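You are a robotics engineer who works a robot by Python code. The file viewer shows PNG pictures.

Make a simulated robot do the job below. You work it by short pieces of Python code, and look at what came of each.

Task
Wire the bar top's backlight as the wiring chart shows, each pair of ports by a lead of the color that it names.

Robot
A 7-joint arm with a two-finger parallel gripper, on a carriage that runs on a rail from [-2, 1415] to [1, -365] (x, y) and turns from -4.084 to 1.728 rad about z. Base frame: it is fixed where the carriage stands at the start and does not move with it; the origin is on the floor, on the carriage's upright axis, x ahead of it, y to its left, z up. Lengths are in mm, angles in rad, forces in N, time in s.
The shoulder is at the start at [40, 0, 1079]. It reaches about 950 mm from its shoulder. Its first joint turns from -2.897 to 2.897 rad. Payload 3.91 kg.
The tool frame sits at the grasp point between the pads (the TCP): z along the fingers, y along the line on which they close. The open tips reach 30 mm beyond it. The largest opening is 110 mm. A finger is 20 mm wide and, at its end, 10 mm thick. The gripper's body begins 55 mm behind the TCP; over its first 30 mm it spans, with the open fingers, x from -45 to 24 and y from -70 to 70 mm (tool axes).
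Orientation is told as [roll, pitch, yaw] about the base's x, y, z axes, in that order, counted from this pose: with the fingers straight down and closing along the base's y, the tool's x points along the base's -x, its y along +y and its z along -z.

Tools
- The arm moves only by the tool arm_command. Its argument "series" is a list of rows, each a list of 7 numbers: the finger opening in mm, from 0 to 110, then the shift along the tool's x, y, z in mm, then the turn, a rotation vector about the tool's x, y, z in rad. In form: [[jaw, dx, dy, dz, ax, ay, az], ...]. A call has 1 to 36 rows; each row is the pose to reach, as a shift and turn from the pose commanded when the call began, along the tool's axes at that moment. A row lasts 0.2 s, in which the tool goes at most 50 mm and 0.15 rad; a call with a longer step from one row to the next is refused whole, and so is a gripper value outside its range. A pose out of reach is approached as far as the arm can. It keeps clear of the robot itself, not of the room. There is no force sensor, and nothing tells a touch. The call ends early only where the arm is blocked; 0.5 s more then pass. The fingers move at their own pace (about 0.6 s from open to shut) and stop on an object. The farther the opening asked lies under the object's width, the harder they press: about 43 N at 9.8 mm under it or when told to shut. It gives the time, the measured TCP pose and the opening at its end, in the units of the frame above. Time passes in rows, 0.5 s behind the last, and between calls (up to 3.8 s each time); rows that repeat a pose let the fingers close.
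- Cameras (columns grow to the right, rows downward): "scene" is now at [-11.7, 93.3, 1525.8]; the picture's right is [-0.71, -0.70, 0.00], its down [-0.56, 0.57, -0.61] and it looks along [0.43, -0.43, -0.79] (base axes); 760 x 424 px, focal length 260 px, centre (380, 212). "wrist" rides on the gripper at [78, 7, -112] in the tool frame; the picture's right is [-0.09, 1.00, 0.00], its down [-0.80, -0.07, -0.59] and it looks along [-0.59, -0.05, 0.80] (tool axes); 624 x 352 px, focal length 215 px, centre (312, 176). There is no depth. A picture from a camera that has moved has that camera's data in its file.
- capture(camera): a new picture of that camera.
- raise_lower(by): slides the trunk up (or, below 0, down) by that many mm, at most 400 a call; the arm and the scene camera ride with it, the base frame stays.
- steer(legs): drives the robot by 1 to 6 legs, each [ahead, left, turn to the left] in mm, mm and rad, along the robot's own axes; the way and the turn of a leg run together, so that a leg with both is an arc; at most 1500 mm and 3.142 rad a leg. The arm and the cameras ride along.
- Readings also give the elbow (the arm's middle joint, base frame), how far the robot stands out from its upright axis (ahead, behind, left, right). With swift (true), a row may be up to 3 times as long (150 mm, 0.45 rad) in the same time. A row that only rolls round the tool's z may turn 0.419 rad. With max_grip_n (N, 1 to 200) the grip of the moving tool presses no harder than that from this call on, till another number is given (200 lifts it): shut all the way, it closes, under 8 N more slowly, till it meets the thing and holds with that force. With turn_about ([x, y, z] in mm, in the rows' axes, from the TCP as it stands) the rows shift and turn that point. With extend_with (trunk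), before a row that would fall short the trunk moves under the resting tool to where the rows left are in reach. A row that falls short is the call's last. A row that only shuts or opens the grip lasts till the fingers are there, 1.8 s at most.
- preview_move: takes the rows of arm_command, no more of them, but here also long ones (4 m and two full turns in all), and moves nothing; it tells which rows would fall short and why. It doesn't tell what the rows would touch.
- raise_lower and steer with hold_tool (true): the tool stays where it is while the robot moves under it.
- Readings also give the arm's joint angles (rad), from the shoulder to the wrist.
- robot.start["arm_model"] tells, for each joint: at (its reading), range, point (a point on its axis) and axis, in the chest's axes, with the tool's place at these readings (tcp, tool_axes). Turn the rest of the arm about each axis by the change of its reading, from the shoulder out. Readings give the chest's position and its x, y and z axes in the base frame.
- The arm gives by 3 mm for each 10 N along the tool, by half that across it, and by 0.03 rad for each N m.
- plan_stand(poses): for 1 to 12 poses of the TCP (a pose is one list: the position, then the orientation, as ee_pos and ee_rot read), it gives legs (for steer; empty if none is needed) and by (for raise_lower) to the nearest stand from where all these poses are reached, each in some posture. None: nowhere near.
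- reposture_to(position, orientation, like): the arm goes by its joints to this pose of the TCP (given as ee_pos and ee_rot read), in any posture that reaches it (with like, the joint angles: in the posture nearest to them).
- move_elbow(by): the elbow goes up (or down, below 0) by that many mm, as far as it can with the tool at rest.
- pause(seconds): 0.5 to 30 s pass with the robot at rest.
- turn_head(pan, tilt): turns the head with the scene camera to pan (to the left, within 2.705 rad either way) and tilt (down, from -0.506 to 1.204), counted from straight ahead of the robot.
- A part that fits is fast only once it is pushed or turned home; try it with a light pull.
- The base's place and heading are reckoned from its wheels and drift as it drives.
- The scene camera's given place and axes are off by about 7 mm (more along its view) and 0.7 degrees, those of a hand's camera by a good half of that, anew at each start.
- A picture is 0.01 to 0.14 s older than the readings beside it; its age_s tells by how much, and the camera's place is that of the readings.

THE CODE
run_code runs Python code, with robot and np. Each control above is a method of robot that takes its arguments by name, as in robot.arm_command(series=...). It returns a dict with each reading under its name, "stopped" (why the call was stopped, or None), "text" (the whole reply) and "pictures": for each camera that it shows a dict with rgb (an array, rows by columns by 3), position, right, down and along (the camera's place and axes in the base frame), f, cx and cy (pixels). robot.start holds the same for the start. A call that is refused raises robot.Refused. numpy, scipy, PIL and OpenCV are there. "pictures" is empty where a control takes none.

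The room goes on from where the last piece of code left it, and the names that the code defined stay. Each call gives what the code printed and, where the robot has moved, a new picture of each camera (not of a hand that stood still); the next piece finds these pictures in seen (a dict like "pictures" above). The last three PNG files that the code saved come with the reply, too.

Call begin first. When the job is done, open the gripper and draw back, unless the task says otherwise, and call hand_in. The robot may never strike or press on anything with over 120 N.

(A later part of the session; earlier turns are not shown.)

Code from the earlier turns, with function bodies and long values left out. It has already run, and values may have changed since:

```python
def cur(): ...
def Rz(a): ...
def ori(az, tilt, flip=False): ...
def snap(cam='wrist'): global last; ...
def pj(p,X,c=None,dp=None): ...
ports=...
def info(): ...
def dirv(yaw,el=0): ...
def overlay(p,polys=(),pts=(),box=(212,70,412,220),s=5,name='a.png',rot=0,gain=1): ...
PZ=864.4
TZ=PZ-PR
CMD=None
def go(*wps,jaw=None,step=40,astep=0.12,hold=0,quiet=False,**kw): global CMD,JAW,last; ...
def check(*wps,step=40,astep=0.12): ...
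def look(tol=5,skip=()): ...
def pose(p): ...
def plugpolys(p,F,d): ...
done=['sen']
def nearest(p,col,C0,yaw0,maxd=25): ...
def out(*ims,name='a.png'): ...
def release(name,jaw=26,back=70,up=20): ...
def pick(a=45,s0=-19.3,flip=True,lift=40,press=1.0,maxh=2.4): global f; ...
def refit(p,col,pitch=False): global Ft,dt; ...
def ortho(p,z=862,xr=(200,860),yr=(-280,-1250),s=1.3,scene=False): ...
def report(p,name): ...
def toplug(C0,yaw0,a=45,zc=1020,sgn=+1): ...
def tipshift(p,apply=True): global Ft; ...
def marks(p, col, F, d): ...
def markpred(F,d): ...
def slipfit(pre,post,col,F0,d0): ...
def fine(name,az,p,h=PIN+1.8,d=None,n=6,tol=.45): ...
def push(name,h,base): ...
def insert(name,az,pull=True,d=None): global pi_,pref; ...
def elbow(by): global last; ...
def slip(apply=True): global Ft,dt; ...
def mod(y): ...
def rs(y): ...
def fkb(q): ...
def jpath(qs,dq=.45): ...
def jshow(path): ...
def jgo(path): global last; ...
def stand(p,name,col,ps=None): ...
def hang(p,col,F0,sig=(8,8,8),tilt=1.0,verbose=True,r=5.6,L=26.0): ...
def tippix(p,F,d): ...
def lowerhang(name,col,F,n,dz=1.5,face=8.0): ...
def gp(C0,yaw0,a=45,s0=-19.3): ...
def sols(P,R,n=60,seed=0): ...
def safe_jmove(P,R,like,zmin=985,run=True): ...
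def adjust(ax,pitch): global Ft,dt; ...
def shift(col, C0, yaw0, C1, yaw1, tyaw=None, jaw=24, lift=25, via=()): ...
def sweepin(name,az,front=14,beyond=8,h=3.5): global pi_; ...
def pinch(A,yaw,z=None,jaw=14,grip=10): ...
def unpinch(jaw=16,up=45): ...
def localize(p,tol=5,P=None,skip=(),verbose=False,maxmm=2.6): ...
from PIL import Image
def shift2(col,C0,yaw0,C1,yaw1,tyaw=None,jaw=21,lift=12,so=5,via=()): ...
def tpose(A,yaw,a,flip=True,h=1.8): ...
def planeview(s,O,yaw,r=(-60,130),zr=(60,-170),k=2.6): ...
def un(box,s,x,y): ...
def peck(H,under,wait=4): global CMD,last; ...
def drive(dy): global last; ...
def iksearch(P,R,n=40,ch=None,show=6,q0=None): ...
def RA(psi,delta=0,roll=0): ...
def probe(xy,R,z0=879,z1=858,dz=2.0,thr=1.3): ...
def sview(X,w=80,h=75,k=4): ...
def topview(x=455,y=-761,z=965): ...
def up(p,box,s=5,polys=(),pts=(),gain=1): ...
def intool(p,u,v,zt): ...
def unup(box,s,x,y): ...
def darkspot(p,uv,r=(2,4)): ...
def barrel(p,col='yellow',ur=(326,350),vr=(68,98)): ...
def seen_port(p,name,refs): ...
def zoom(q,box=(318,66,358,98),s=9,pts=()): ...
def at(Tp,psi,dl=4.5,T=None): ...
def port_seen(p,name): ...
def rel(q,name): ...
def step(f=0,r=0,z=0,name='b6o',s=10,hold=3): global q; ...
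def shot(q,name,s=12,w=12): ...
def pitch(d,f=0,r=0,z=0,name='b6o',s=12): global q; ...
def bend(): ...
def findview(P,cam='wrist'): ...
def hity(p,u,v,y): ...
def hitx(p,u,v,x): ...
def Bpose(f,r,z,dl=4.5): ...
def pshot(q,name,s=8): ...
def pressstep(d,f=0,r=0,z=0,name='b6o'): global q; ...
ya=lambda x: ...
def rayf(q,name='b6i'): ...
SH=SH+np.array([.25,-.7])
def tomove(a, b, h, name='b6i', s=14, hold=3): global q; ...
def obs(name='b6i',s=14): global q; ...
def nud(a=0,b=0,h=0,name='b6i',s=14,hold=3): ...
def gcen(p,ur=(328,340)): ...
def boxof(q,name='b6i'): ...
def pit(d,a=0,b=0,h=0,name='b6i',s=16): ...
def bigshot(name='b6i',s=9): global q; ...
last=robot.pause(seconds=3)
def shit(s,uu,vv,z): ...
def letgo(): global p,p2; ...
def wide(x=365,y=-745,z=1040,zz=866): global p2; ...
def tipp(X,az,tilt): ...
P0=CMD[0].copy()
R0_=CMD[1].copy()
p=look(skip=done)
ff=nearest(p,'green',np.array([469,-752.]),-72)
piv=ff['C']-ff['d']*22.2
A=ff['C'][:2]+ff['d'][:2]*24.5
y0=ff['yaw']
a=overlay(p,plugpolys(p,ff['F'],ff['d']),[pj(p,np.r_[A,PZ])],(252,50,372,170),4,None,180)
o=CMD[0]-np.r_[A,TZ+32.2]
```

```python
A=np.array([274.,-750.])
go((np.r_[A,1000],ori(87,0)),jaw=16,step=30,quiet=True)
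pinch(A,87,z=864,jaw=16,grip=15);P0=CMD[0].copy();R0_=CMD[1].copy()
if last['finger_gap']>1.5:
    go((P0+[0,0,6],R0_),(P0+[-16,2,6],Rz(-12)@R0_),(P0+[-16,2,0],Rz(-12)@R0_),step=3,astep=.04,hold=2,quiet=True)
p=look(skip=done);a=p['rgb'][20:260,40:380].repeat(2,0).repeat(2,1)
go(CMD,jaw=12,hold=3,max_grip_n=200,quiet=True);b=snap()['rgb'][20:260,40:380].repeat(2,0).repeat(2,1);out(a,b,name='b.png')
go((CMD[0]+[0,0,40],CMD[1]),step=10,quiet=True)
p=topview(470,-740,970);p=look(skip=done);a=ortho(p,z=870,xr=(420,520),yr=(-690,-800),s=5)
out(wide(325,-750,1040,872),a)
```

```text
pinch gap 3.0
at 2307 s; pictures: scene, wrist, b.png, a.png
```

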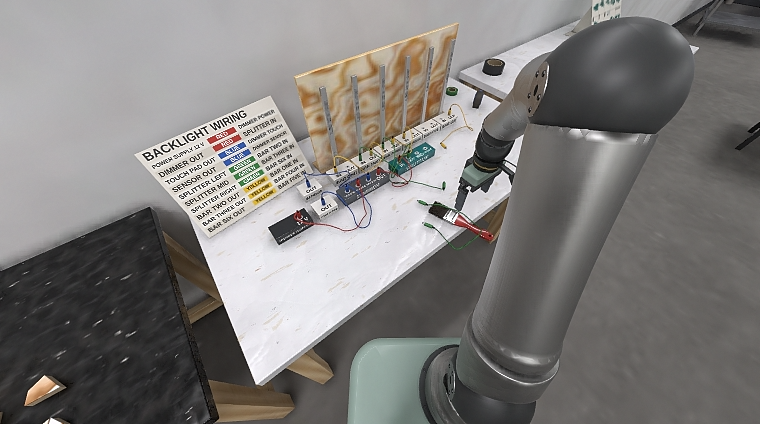

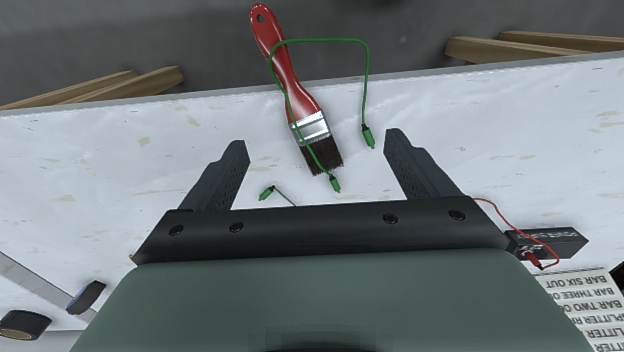

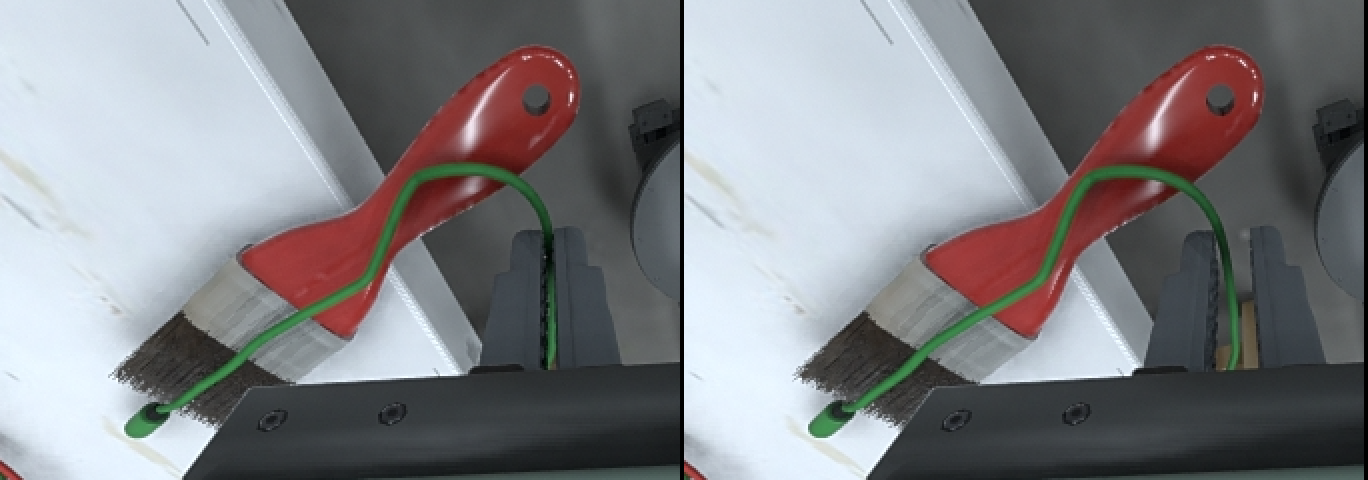

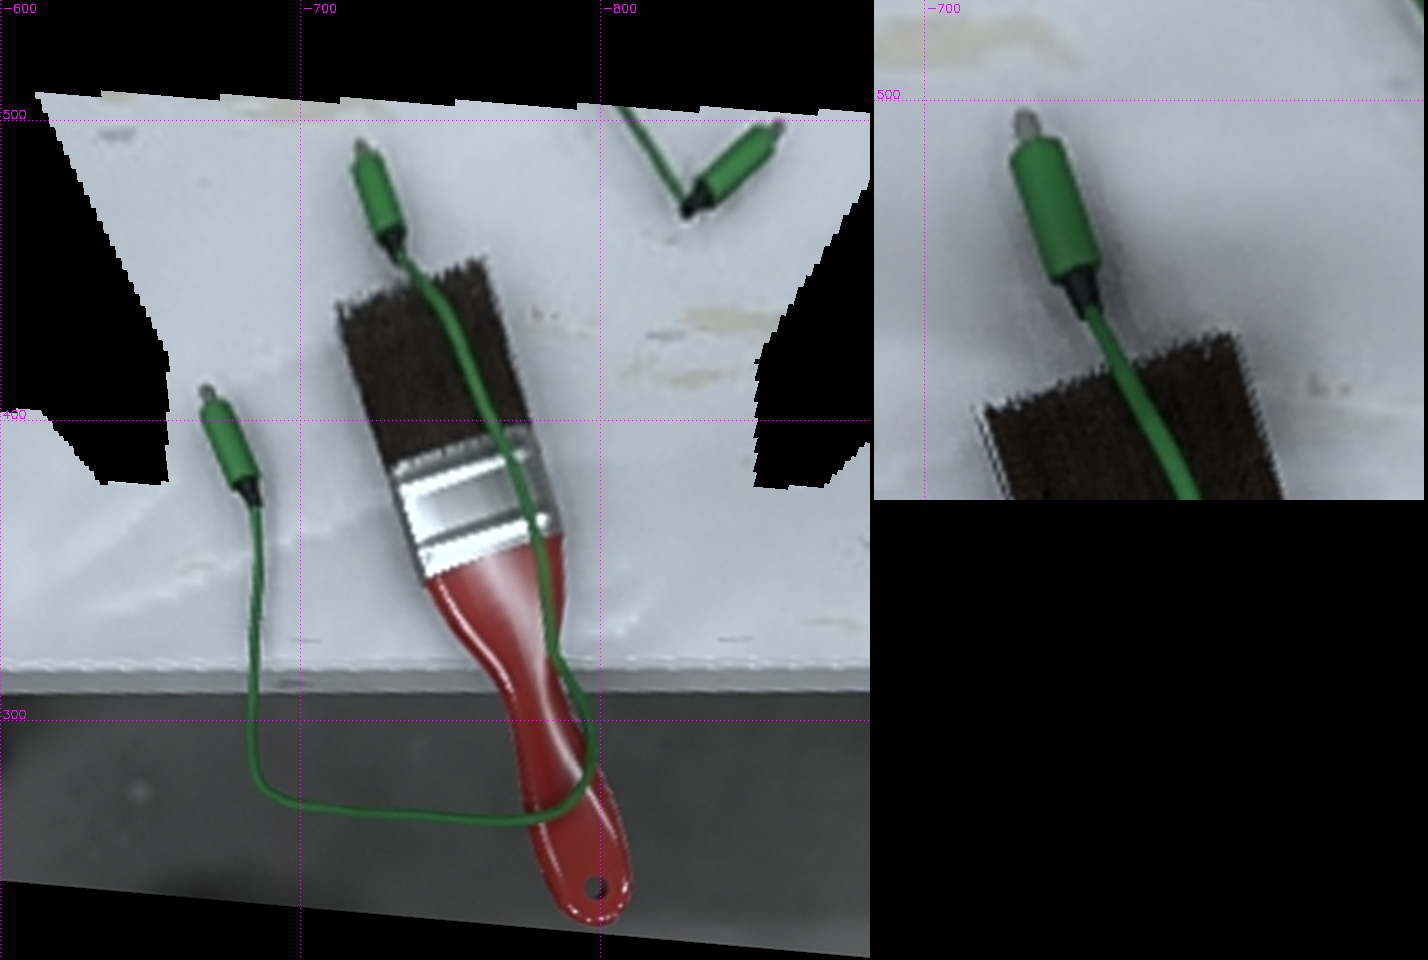

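```python
A=np.array([268.,-750.])
go((np.r_[A,1000],ori(87,0)),jaw=16,step=30,quiet=True)
pinch(A,87,z=864,jaw=16,grip=15);P0=CMD[0].copy();R0_=CMD[1].copy()
if last['finger_gap']>1.5:
    go((P0+[0,0,5],R0_),(P0+[-20,2,5],Rz(-18)@R0_),(P0+[-20,2,0],Rz(-18)@R0_),step=3,astep=.04,hold=2,quiet=True)
p=look(skip=done);a=p['rgb'][20:260,40:380].repeat(2,0).repeat(2,1)
go(CMD,jaw=14,hold=3,max_grip_n=200,quiet=True);b=snap()['rgb'][20:260,40:380].repeat(2,0).repeat(2,1);out(a,b,name='b.png')
go((CMD[0]+[0,0,40],CMD[1]),step=10,quiet=True)
p=topview(470,-740,970);p=look(skip=done);a=ortho(p,z=870,xr=(420,520),yr=(-690,-800),s=5)
out(wide(325,-750,1040,872),a)
```

```text
pinch gap 2.7
at 2325 s; pictures: scene, wrist, b.png, a.png
```

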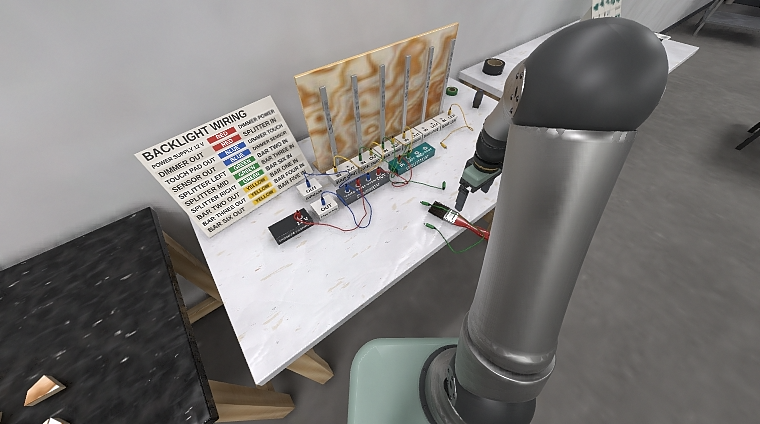

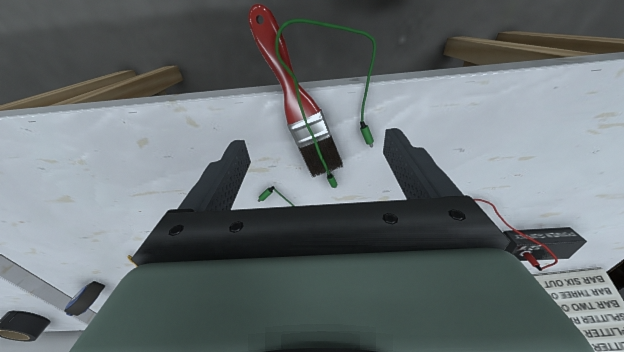

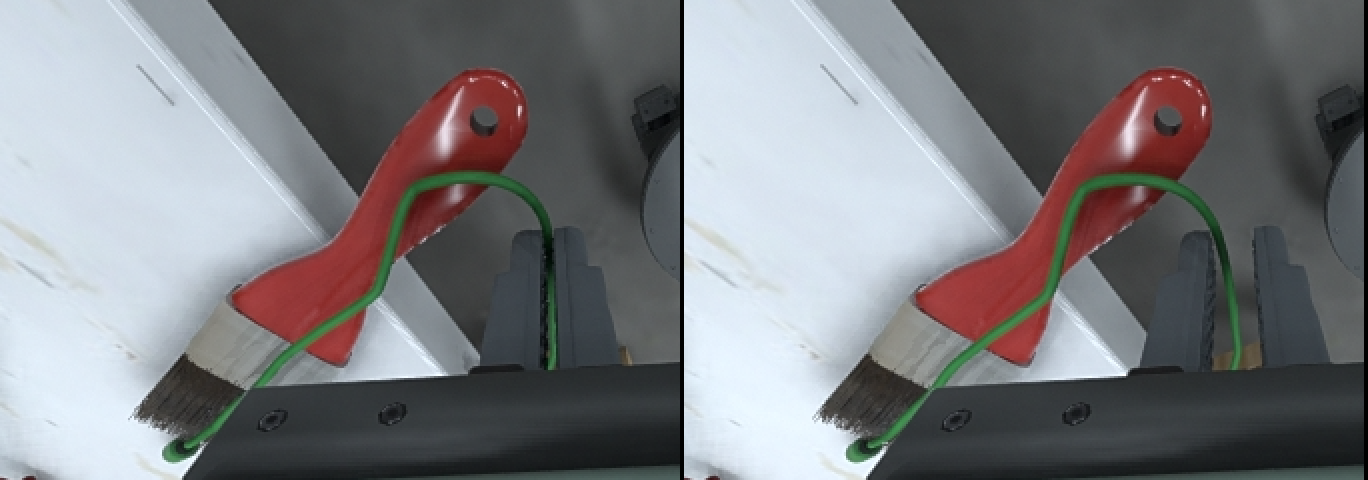

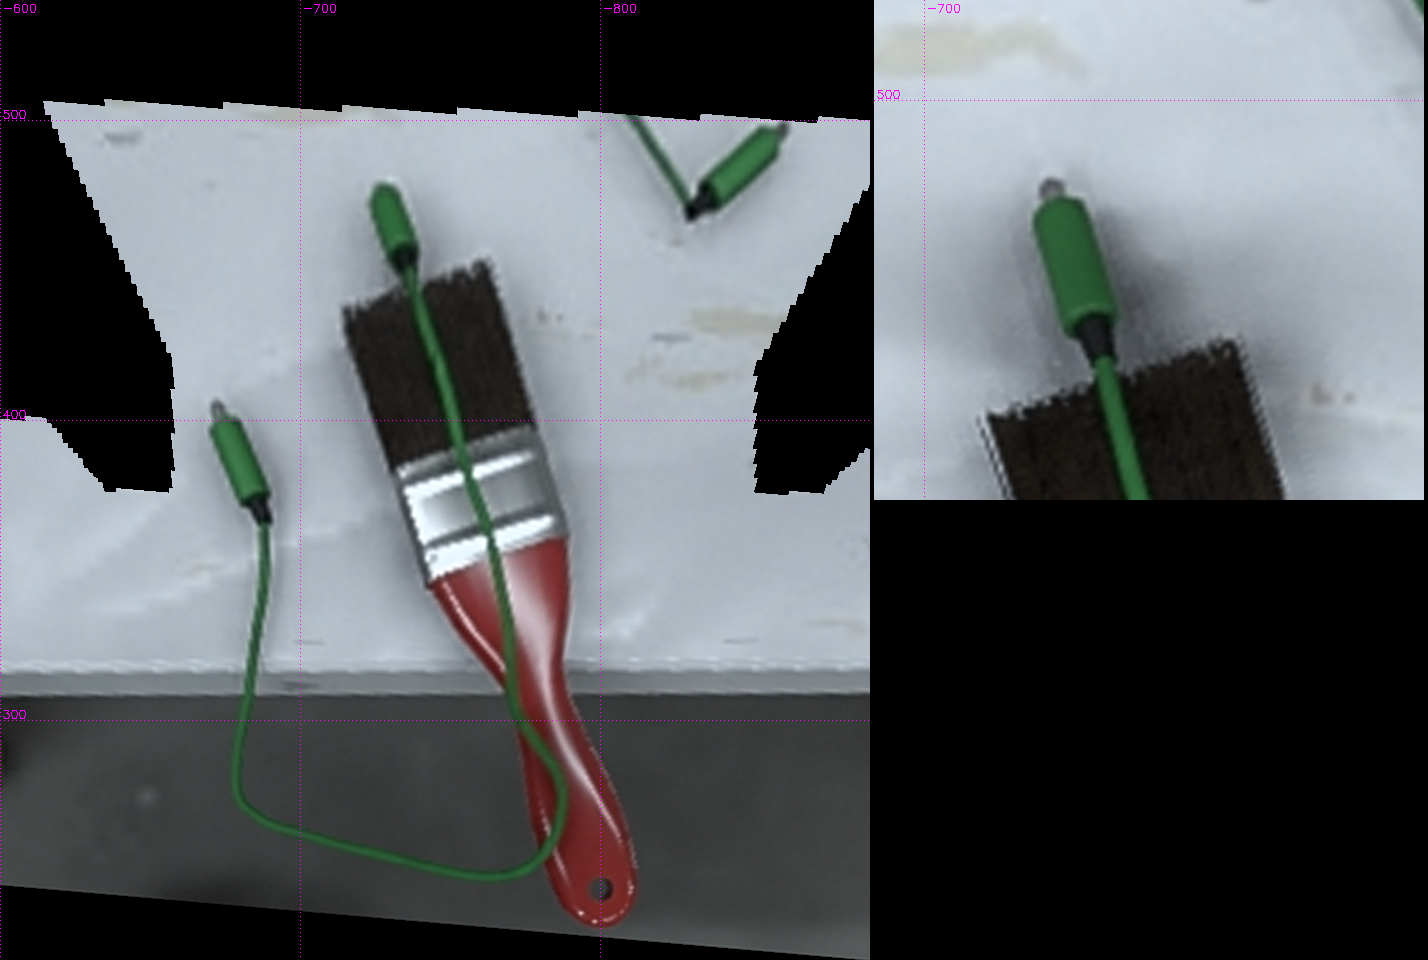

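```python
A=np.array([254.,-742.])
go((np.r_[A,1000],ori(76,0)),jaw=18,step=30,quiet=True)
pinch(A,76,z=860,jaw=18,grip=15);P0=CMD[0].copy();R0_=CMD[1].copy()
if last['finger_gap']>1.5:
    go((P0+[0,0,4],R0_),(P0+[0.5,-10,4],R0_),(P0+[0.5,-10,0],R0_),step=3,astep=.04,hold=2,quiet=True)
p=look(skip=done);a=p['rgb'][20:260,40:380].repeat(2,0).repeat(2,1)
go(CMD,jaw=14,hold=3,max_grip_n=200,quiet=True);b=snap()['rgb'][20:260,40:380].repeat(2,0).repeat(2,1);out(a,b,name='b.png')
go((CMD[0]+[0,0,40],CMD[1]),step=10,quiet=True)
p=topview(520,-735,990);p=look(skip=done);a=ortho(p,z=870,xr=(420,520),yr=(-690,-800),s=5)
out(wide(325,-770,1040,872),a)
```

```text
pinch gap 3.0
at 2342 s; pictures: scene, wrist, b.png, a.png
```

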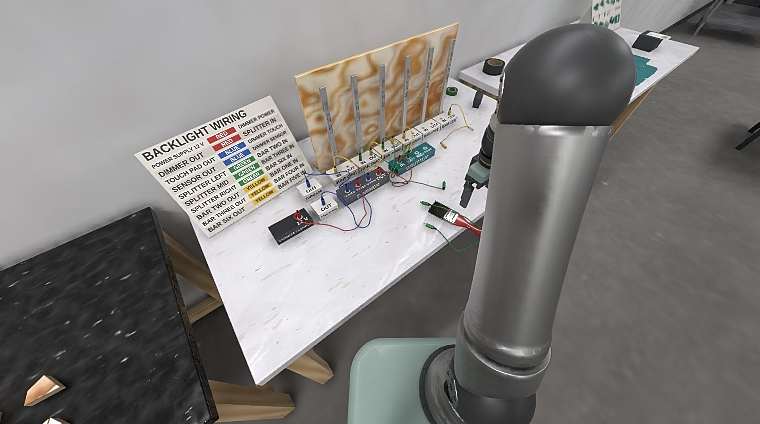

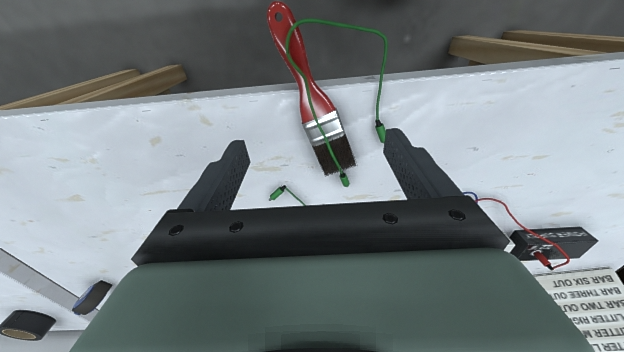

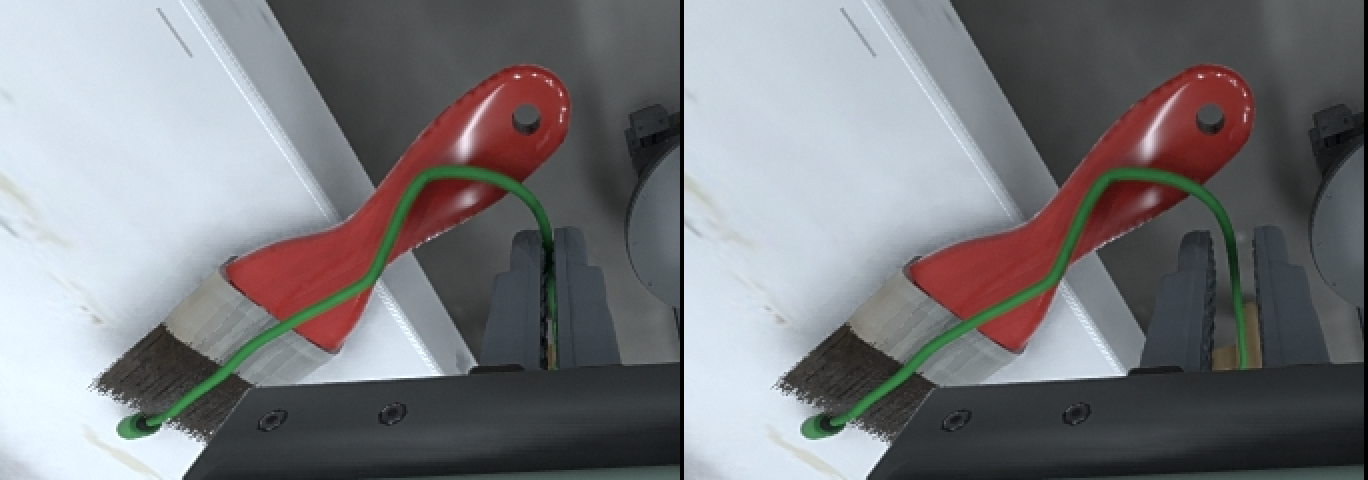

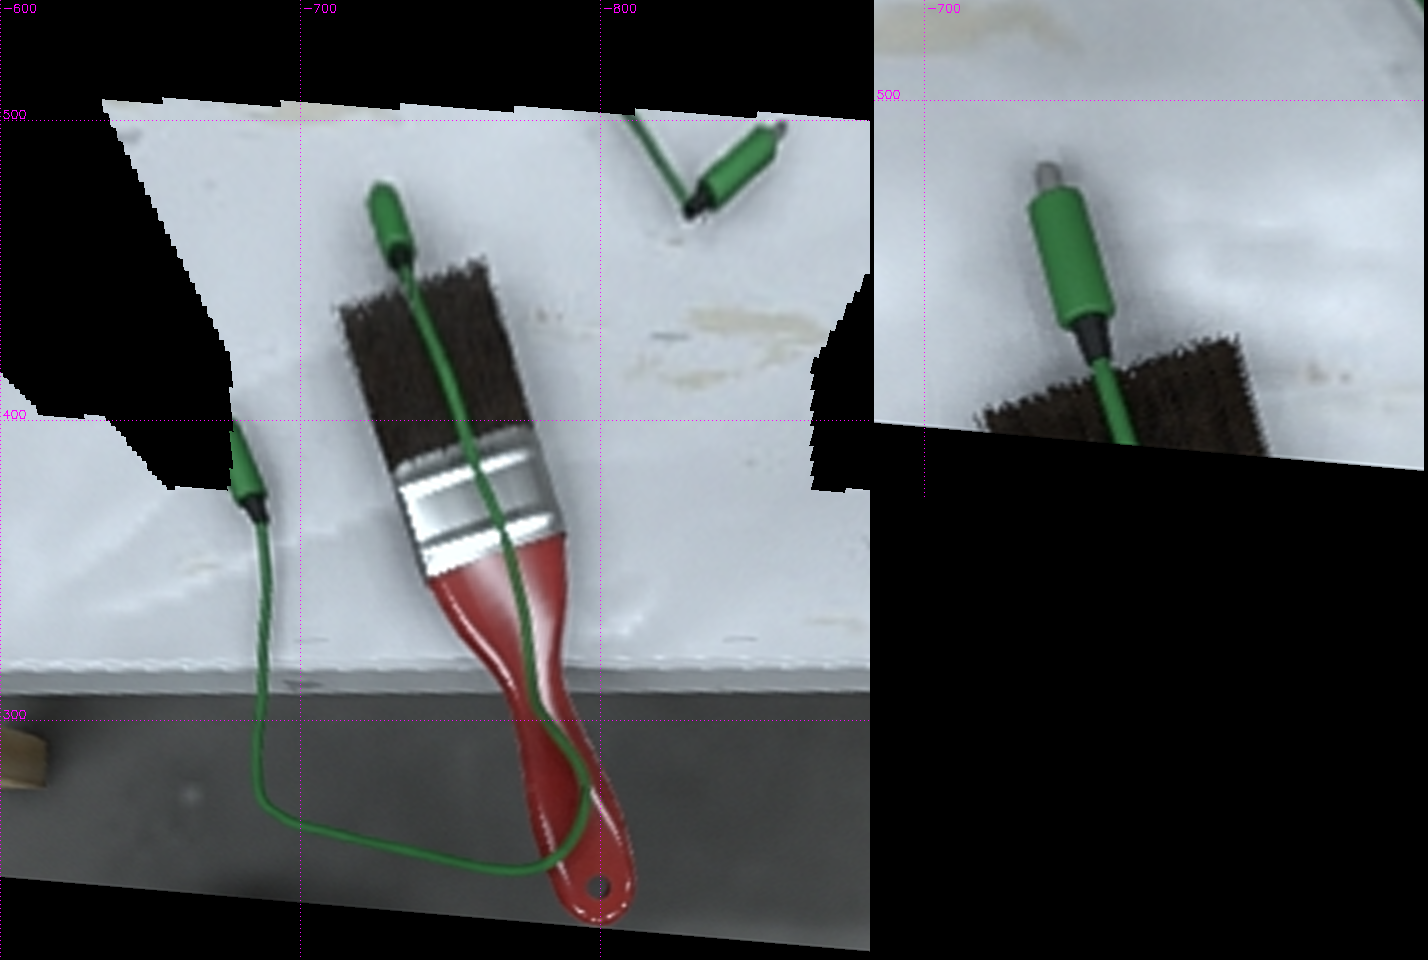

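```python
psi=17.2;RAc=RA(psi);Tg=np.array([306.5,-780.3,870.5])-RAc[:,2]*30
go(([340,-790,1050.],ori(0,0)),jaw=60,step=25,quiet=True)
pre=Tg+[-60,-50,140];S=iksearch(pre,RAc,n=16,show=2,q0=np.array([1.1,1.0,0.3,2.0,-1.8,-1.4,-1.4]))
safe_jmove(pre,RAc,S[0],zmin=985)
B=Tg-RAc[:,2]*90
wps=[(B+[0,-20,90],RAc),(B,RAc),(Tg,RAc),(Tg+[0,0,100],RAc)];check(*wps)
```

```text
[ 1.3   1.    0.47  1.8  -2.11 -1.4  -1.05] margin 0.6 elbow [ -78. -714. 1305.] wrist [  22. -900. 1011.]
[ 0.92  0.93 -0.02  1.8  -1.86 -1.71 -1.18] margin 0.3 elbow [  29. -721. 1325.] wrist [  22. -900. 1011.]
to [ 1.3   1.    0.47  1.8  -2.11 -1.4  -1.05] ik err 0.0 hand box [  218. -1018.   997.] [ 353. -814. 1040.]
q [1.278, 0.988, 0.442, 1.805, -2.089, -1.419, -1.059] elbow [-67.9, -714.1, 1309.3] chest [1.0, -369.3, 1128.0]
every row is in reach
at 2352 s; pictures: scene, wrist
```

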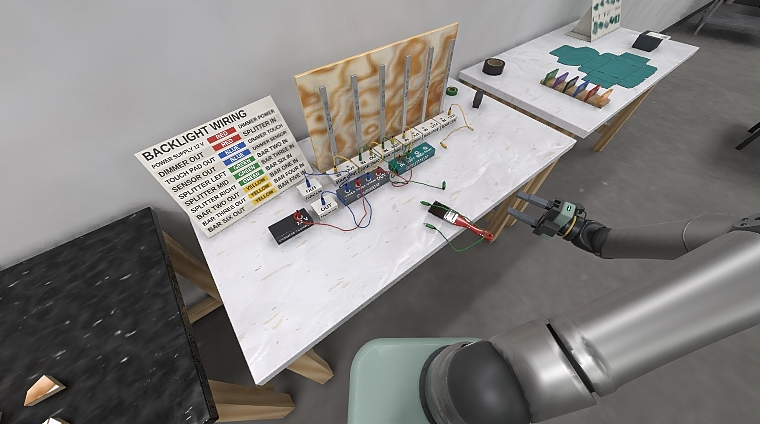

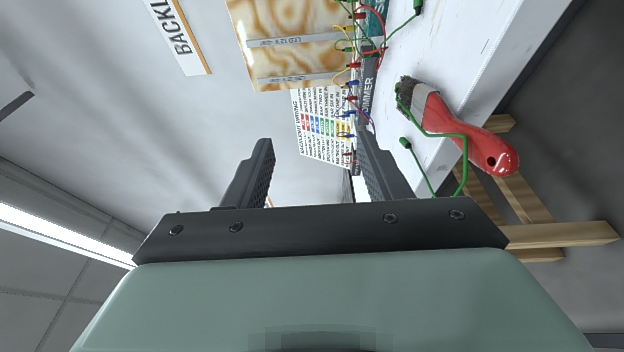

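```python
go(*wps[:2],step=20,hold=2);info()
p=snap();out(up(p,(232,40,392,230),5,pts=[pj(p,[232,-803,868]),pj(p,[445,-737.5,868])]))
```

```text
pos [192.2, -814.6, 869.4] err [ 0.3  1.2 -1.1] [-0.    -0.003  0.   ] gap 60.4 q [ 1.28  1.3   0.34  1.69 -2.19 -1.4  -1.24]
q [1.276, 1.295, 0.344, 1.686, -2.19, -1.395, -1.241] elbow [-90.3, -750.8, 1197.7] chest [1.0, -369.2, 1128.3]
at 2354 s; pictures: scene, wrist, a.png
```

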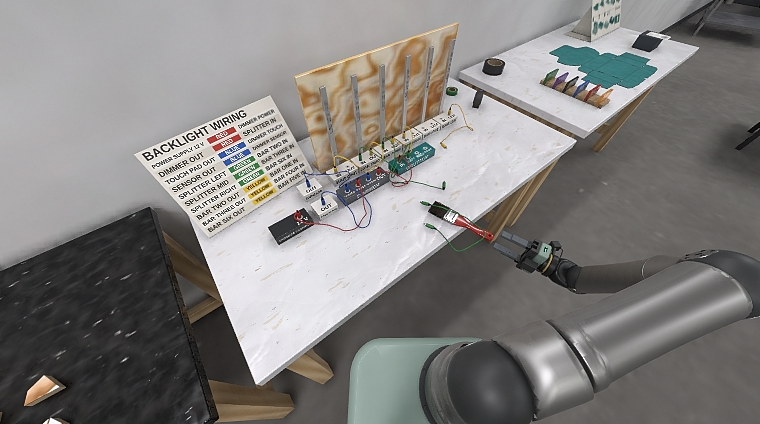

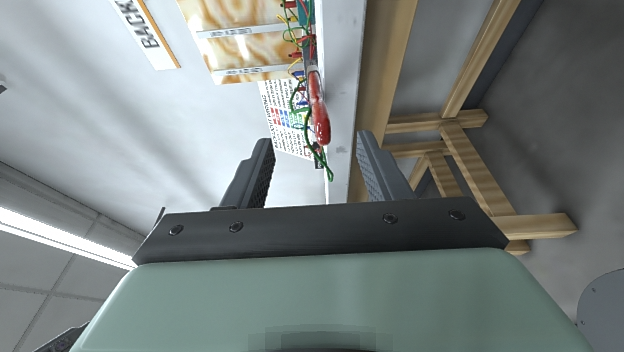

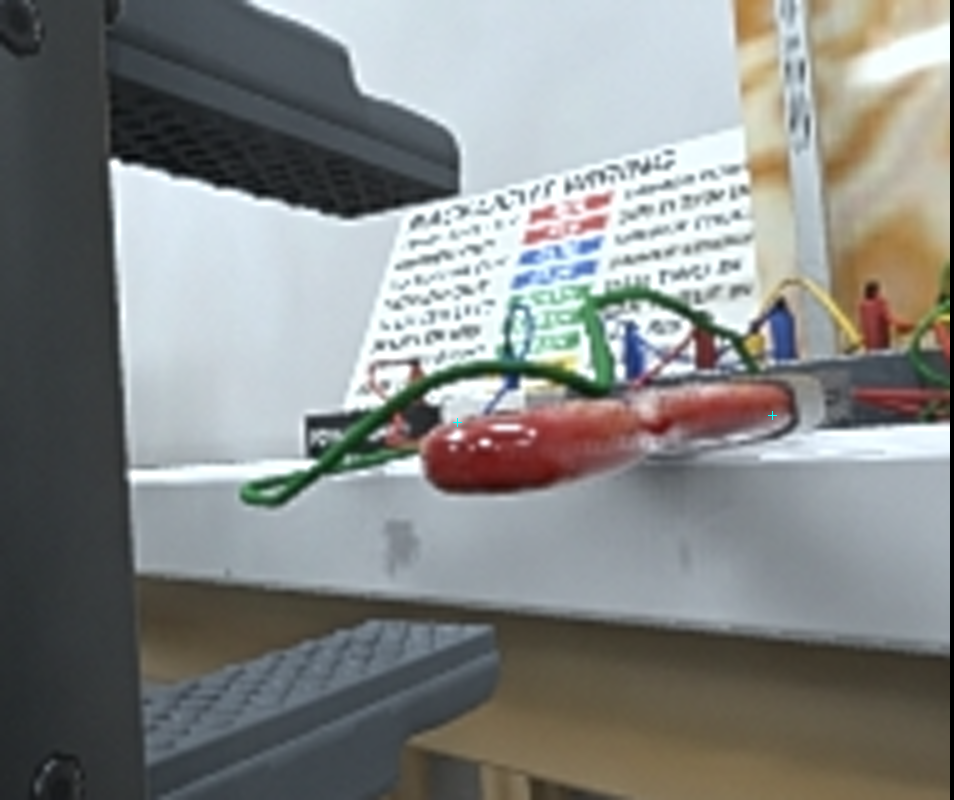

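```python
Tg=np.array([311.5,-778.7,867.6])-RAc[:,2]*30;o=CMD[0]-cur()[0];ax=RAc[:,2]
go(CMD,jaw=72,hold=1,quiet=True)
go((Tg+o-ax*40,RAc),(Tg+o,RAc),step=12,hold=2);V=[snap()];SV=[sview(np.array([440,-745,875.]),22,18,8)]
for j,b in ((50,0),(38,1.5),(26,3)):
    go(CMD,jaw=j,hold=1,quiet=True);go((Tg+o-ax*b,RAc),step=2,hold=1,quiet=True);V.append(snap());SV.append(sview(np.array([440,-745,875.]),22,18,8))
Image.fromarray(np.vstack([np.hstack([up(q,(268,45,340,215),4,gain=1.2),s]) for q,s in zip(V,SV)])).save('a.png')
```

```text
pos [283.5, -787.5, 868.7] err [1.  1.3 0. ] [ 0.002 -0.003  0.   ] gap 72.4 q [ 1.16  1.31  0.43  1.77 -2.06 -1.24 -1.31]
at 2361 s; pictures: scene, wrist, a.png
```

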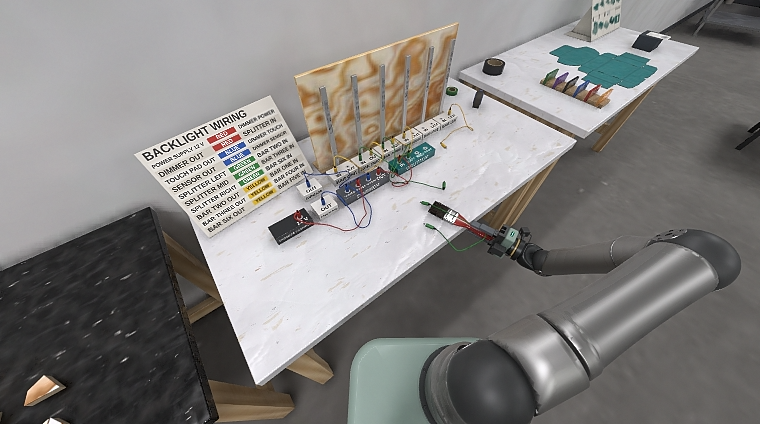

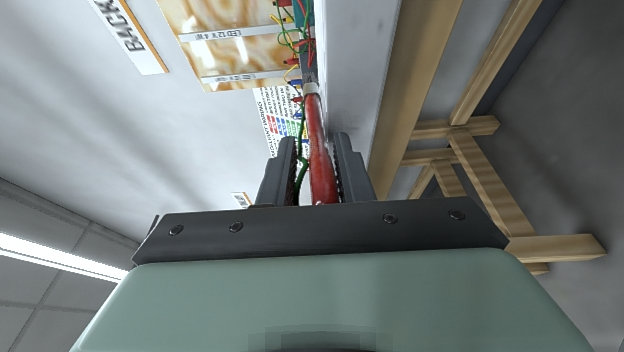

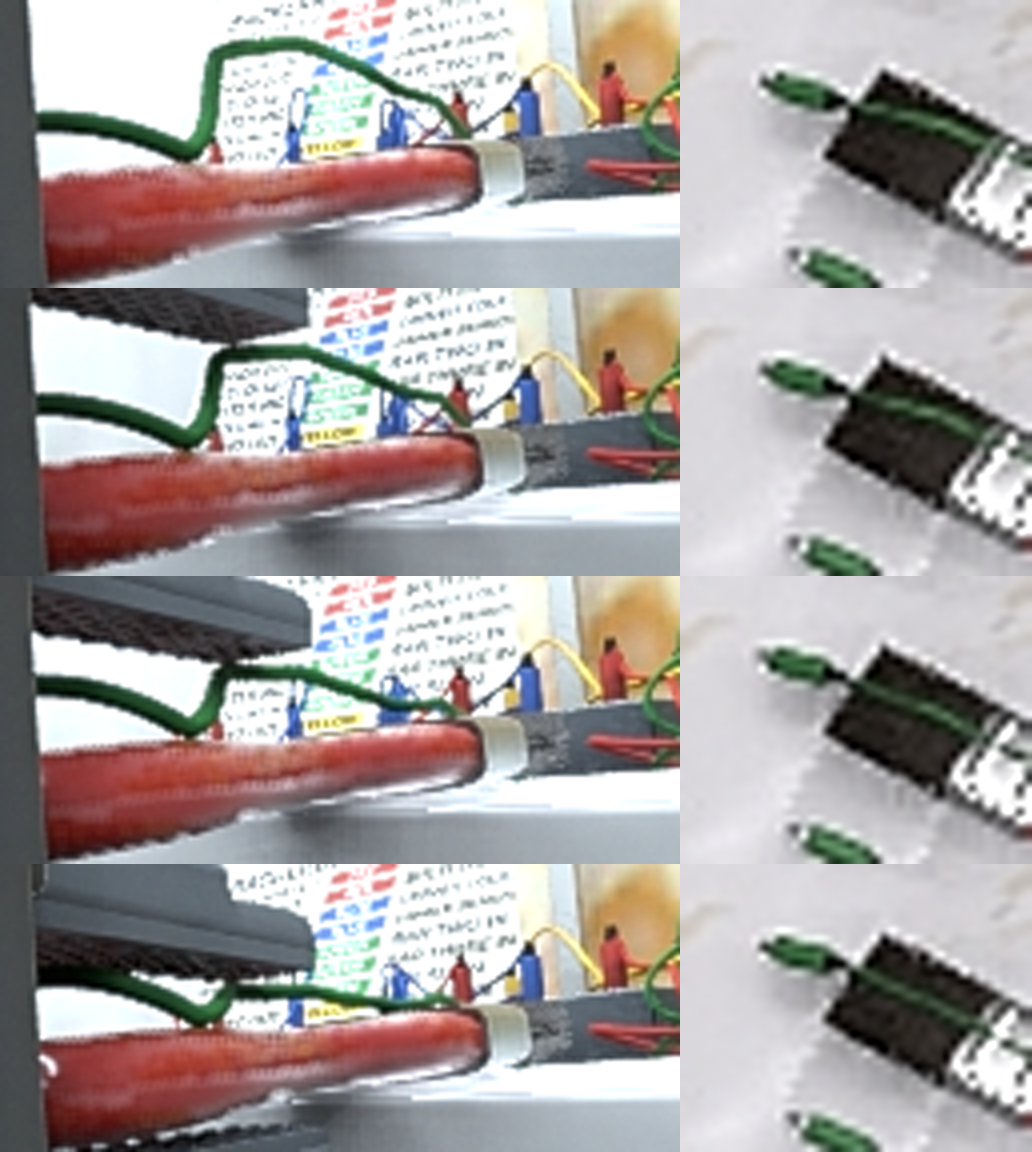

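```python
go(CMD,jaw=0,hold=7,max_grip_n=6);V=[snap()];SV=[sview(np.array([440,-745,875.]),22,18,8)]
go(CMD,jaw=0,hold=4,max_grip_n=200);V+=[snap()];SV+=[sview(np.array([440,-745,875.]),22,18,8)]
P=CMD[0].copy()
for dz in (25,60):
    go((P+[-2,0,dz],RAc),step=4,hold=5,quiet=True);V.append(snap());SV.append(sview(np.array([440,-745,868.+dz]),22,18,8))
print(last['finger_gap'])
Image.fromarray(np.vstack([np.hstack([up(q,(285,45,357,215),4,gain=1.2),s]) for q,s in zip(V,SV)])).save('a.png')
```

```text
pos [280.5, -787.9, 867.5] err [ 0.9  1.7 -1.2] [ 0.004 -0.002  0.   ] gap 17.7 q [ 1.17  1.31  0.42  1.77 -2.06 -1.25 -1.31]
pos [281.0, -788.5, 869.8] err [1.4 1.1 1.1] [-0.001 -0.011  0.004] gap 16.0 q [ 1.17  1.31  0.43  1.77 -2.07 -1.25 -1.31]
16.0
at 2376 s; pictures: scene, wrist, a.png
```

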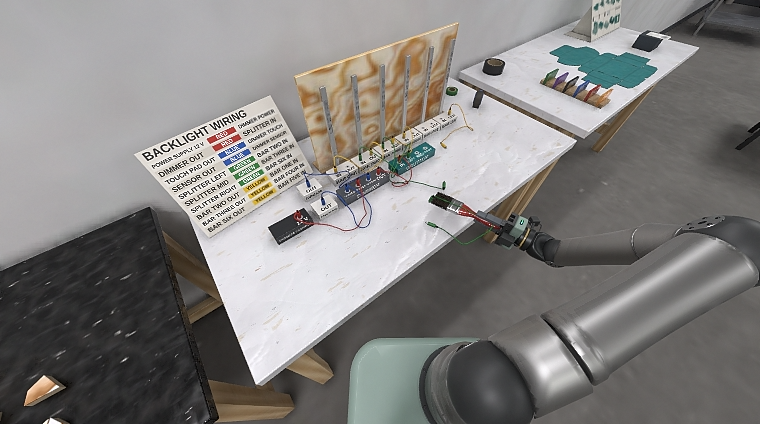

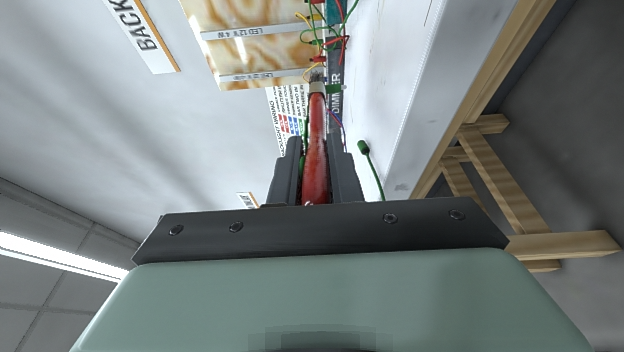

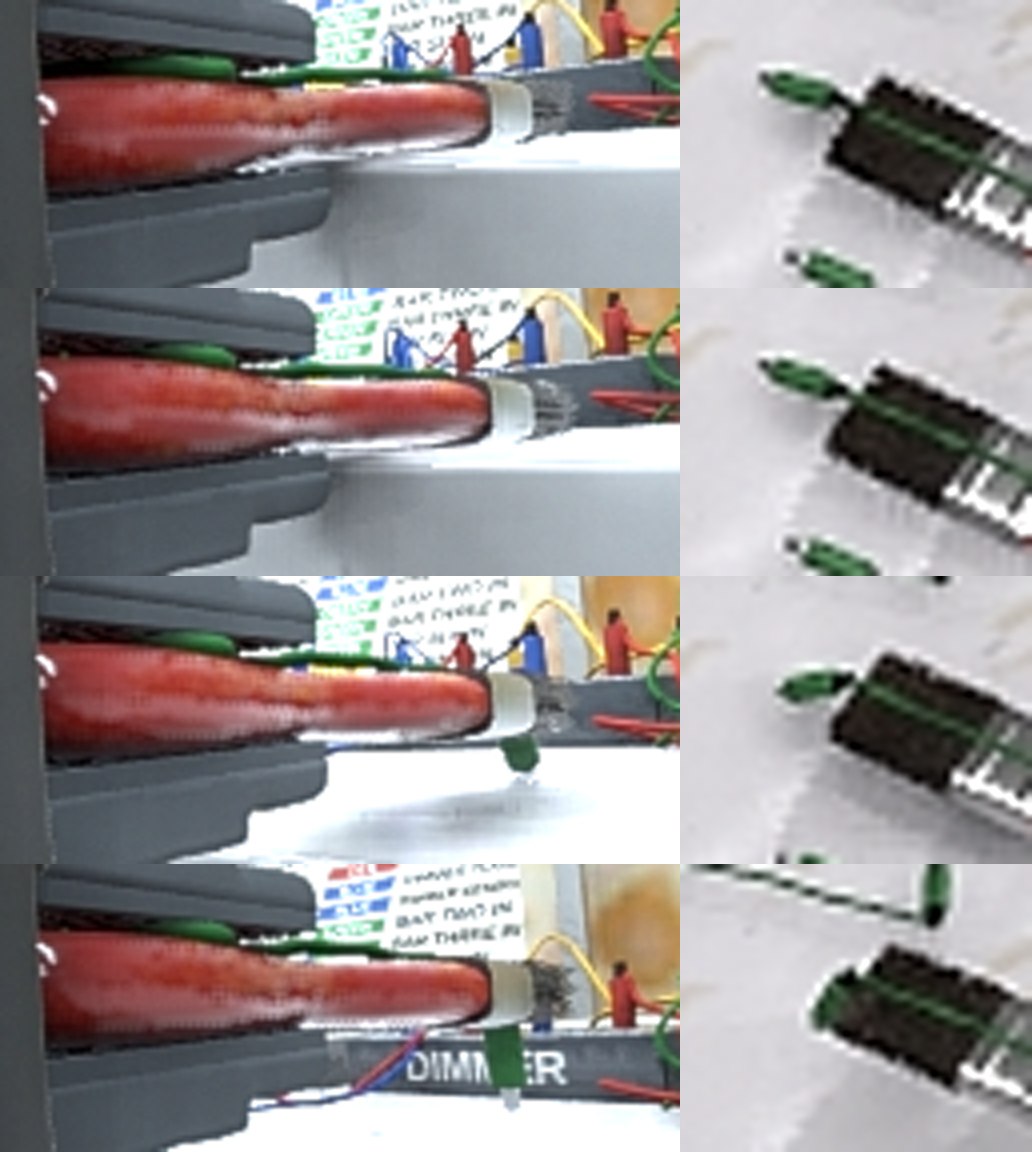

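```python
wps=[([295,-780,1020.],RA(14)),([330,-800,1150.],RA(5)),([400,-905,1165.],RA(-10)),([505,-1012,1165.],RA(-19))];check(*wps)
go(*wps,step=12,astep=.05,hold=3);last=robot.pause(seconds=4);info()
q=snap();out(up(q,(280,20,400,180),5,gain=1.2),sview(np.array([540,-1020,1030.]),60,70,5))
```

```text
every row is in reach
pos [439.9, -948.0, 1164.4] err [-0.5 -1.8 -0.6] [0.009 0.012 0.003] gap 16.0 q [ 1.02  0.81  0.71  1.69 -1.34 -0.79 -1.05]
pos [504.7, -1011.2, 1162.7] err [-0.3  0.8 -2.3] [0.008 0.011 0.004] gap 16.0 q [ 0.86  0.95  0.69  1.38 -1.31 -0.63 -1.01]
q [0.855, 0.953, 0.686, 1.382, -1.306, -0.632, -1.009] elbow [77.3, -717.2, 1321.7] chest [1.0, -369.3, 1128.1]
at 2394 s; pictures: scene, wrist, a.png
```

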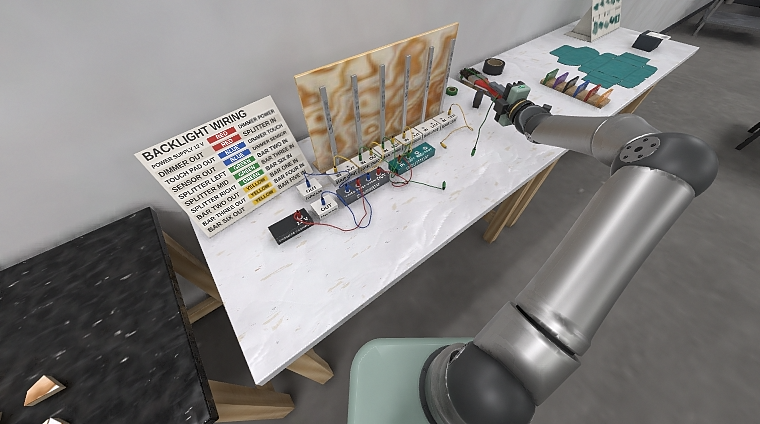

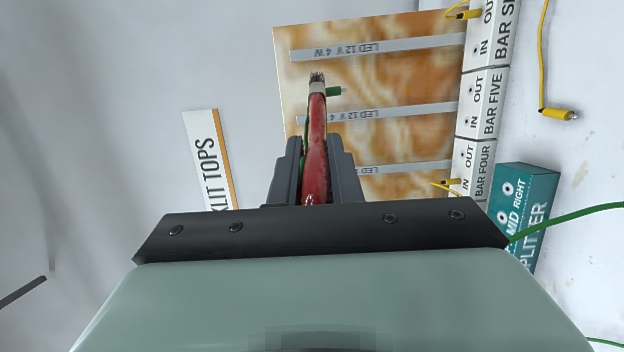

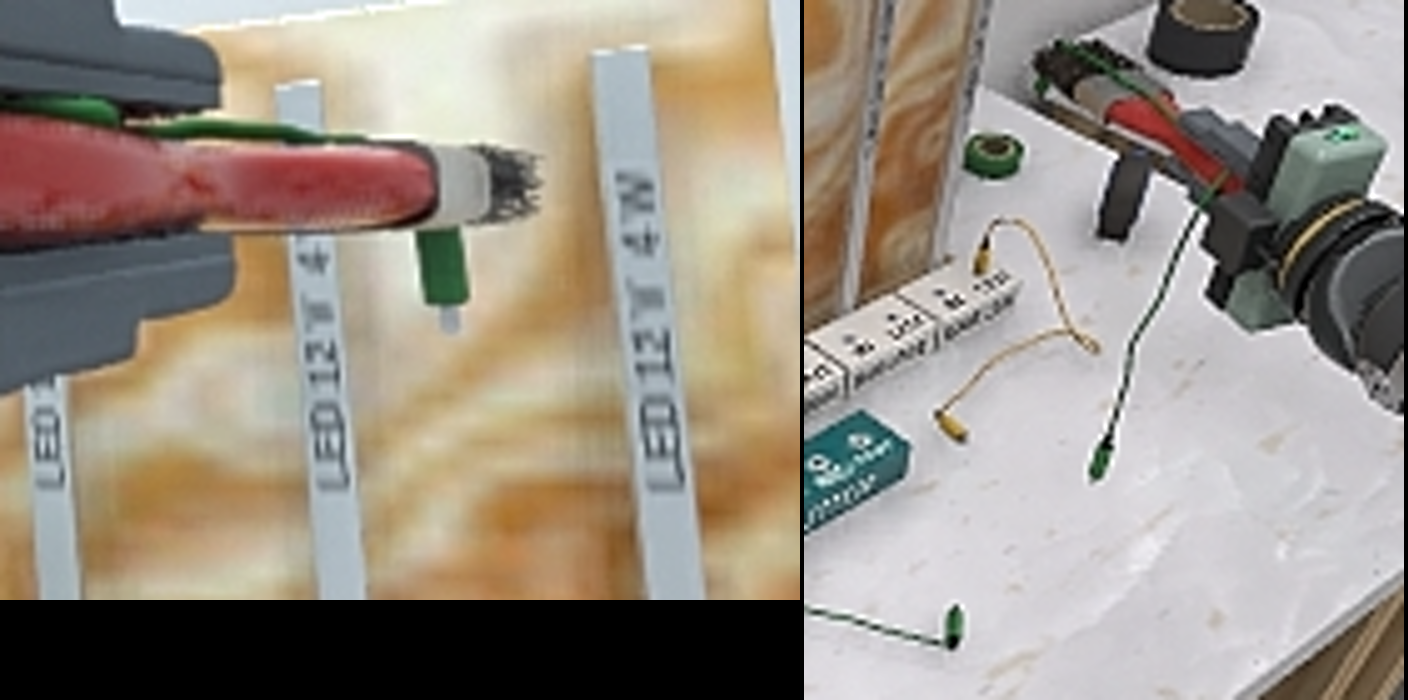

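```python
Tt=intool(q,*unup((280,20,400,180),5,451,333),178);print(Tt)
name='b6i';psi=-20;fw=dirv(psi);right=dirv(psi-90);Rw=RA(psi,4.5);Pw=ports[name]-Rw@Tt;print(Pw)
wps=[([510,-1014,1120.],RA(-19,2)),([535,-1025,1065.],RA(-20,3)),(Pw+[-35,12,55],Rw),(Pw-fw*8+[0,0,16],Rw)];check(*wps,(Pw+[0,0,-12],Rw),(Pw+fw*25-right*35+[0,0,0],Rw))
go(*wps,step=8,astep=.06,hold=10);info();q=look(skip=list(ports));Pm,Rm=pose(q);print(rel(q,name)[1])
u,v=pj(q,ports[name]).astype(int);box=(u-44,v-20,u+8,v+20);print(box);out(up(q,box,18,pts=[pj(q,Pm+Rm@Tt),pj(q,port_seen(q,name))]))
```

```text
[ -1.70085514  42.08101112 178.        ]
[  608.23102706 -1055.31072329   951.95160381]
every row is in reach
pos [601.2, -1049.4, 967.9] err [ 0.5  3.2 -0.1] [ 0.006  0.007 -0.001] gap 16.0 q [ 0.54  1.44  0.53  0.78 -1.42 -0.6  -0.91]
pos [601.1, -1049.4, 967.8] err [ 0.4  3.2 -0.2] [ 0.006  0.007 -0.001] gap 16.0 q [ 0.54  1.44  0.53  0.78 -1.42 -0.6  -0.91]
q [0.539, 1.443, 0.527, 0.784, -1.421, -0.6, -0.906] elbow [191.3, -741.9, 1144.8] chest [0.1, -370.0, 1130.6]
[-9.7 -2.6 14.3]
(np.int64(312), np.int64(64), np.int64(364), np.int64(104))
at 2405 s; pictures: scene, wrist, a.png
```

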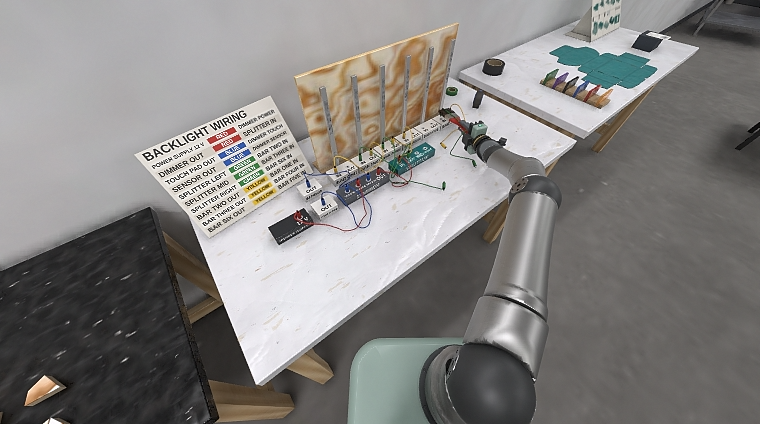

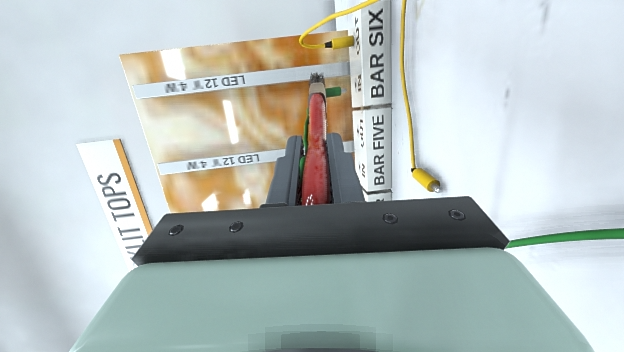

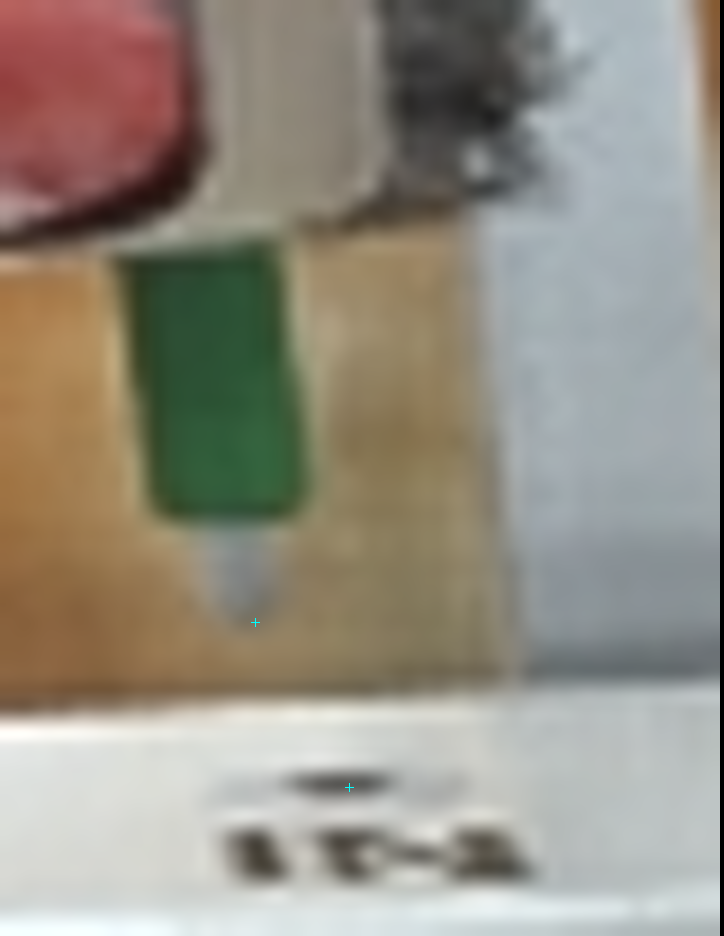

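```python
SH=SH+np.array([-.2,.6]);Tt=intool(q,*unup(box,18,246,633),178);print(Tt)
ims=[tomove(-7,0,5,s=16,hold=6),tomove(-7,0,2,s=16,hold=8),tomove(-6.5,0,.5,s=16,hold=8)];out(*ims)
```

```text
[ -2.42432351  42.81873876 178.        ]
[-5.1  3.   3.7] gap 16.1 bend -0.008
[-8.5 -0.8  1.9] gap 16.1 bend -0.01
[-6.8 -1.   0.7] gap 16.1 bend -0.008
at 2416 s; pictures: scene, wrist, a.png
```

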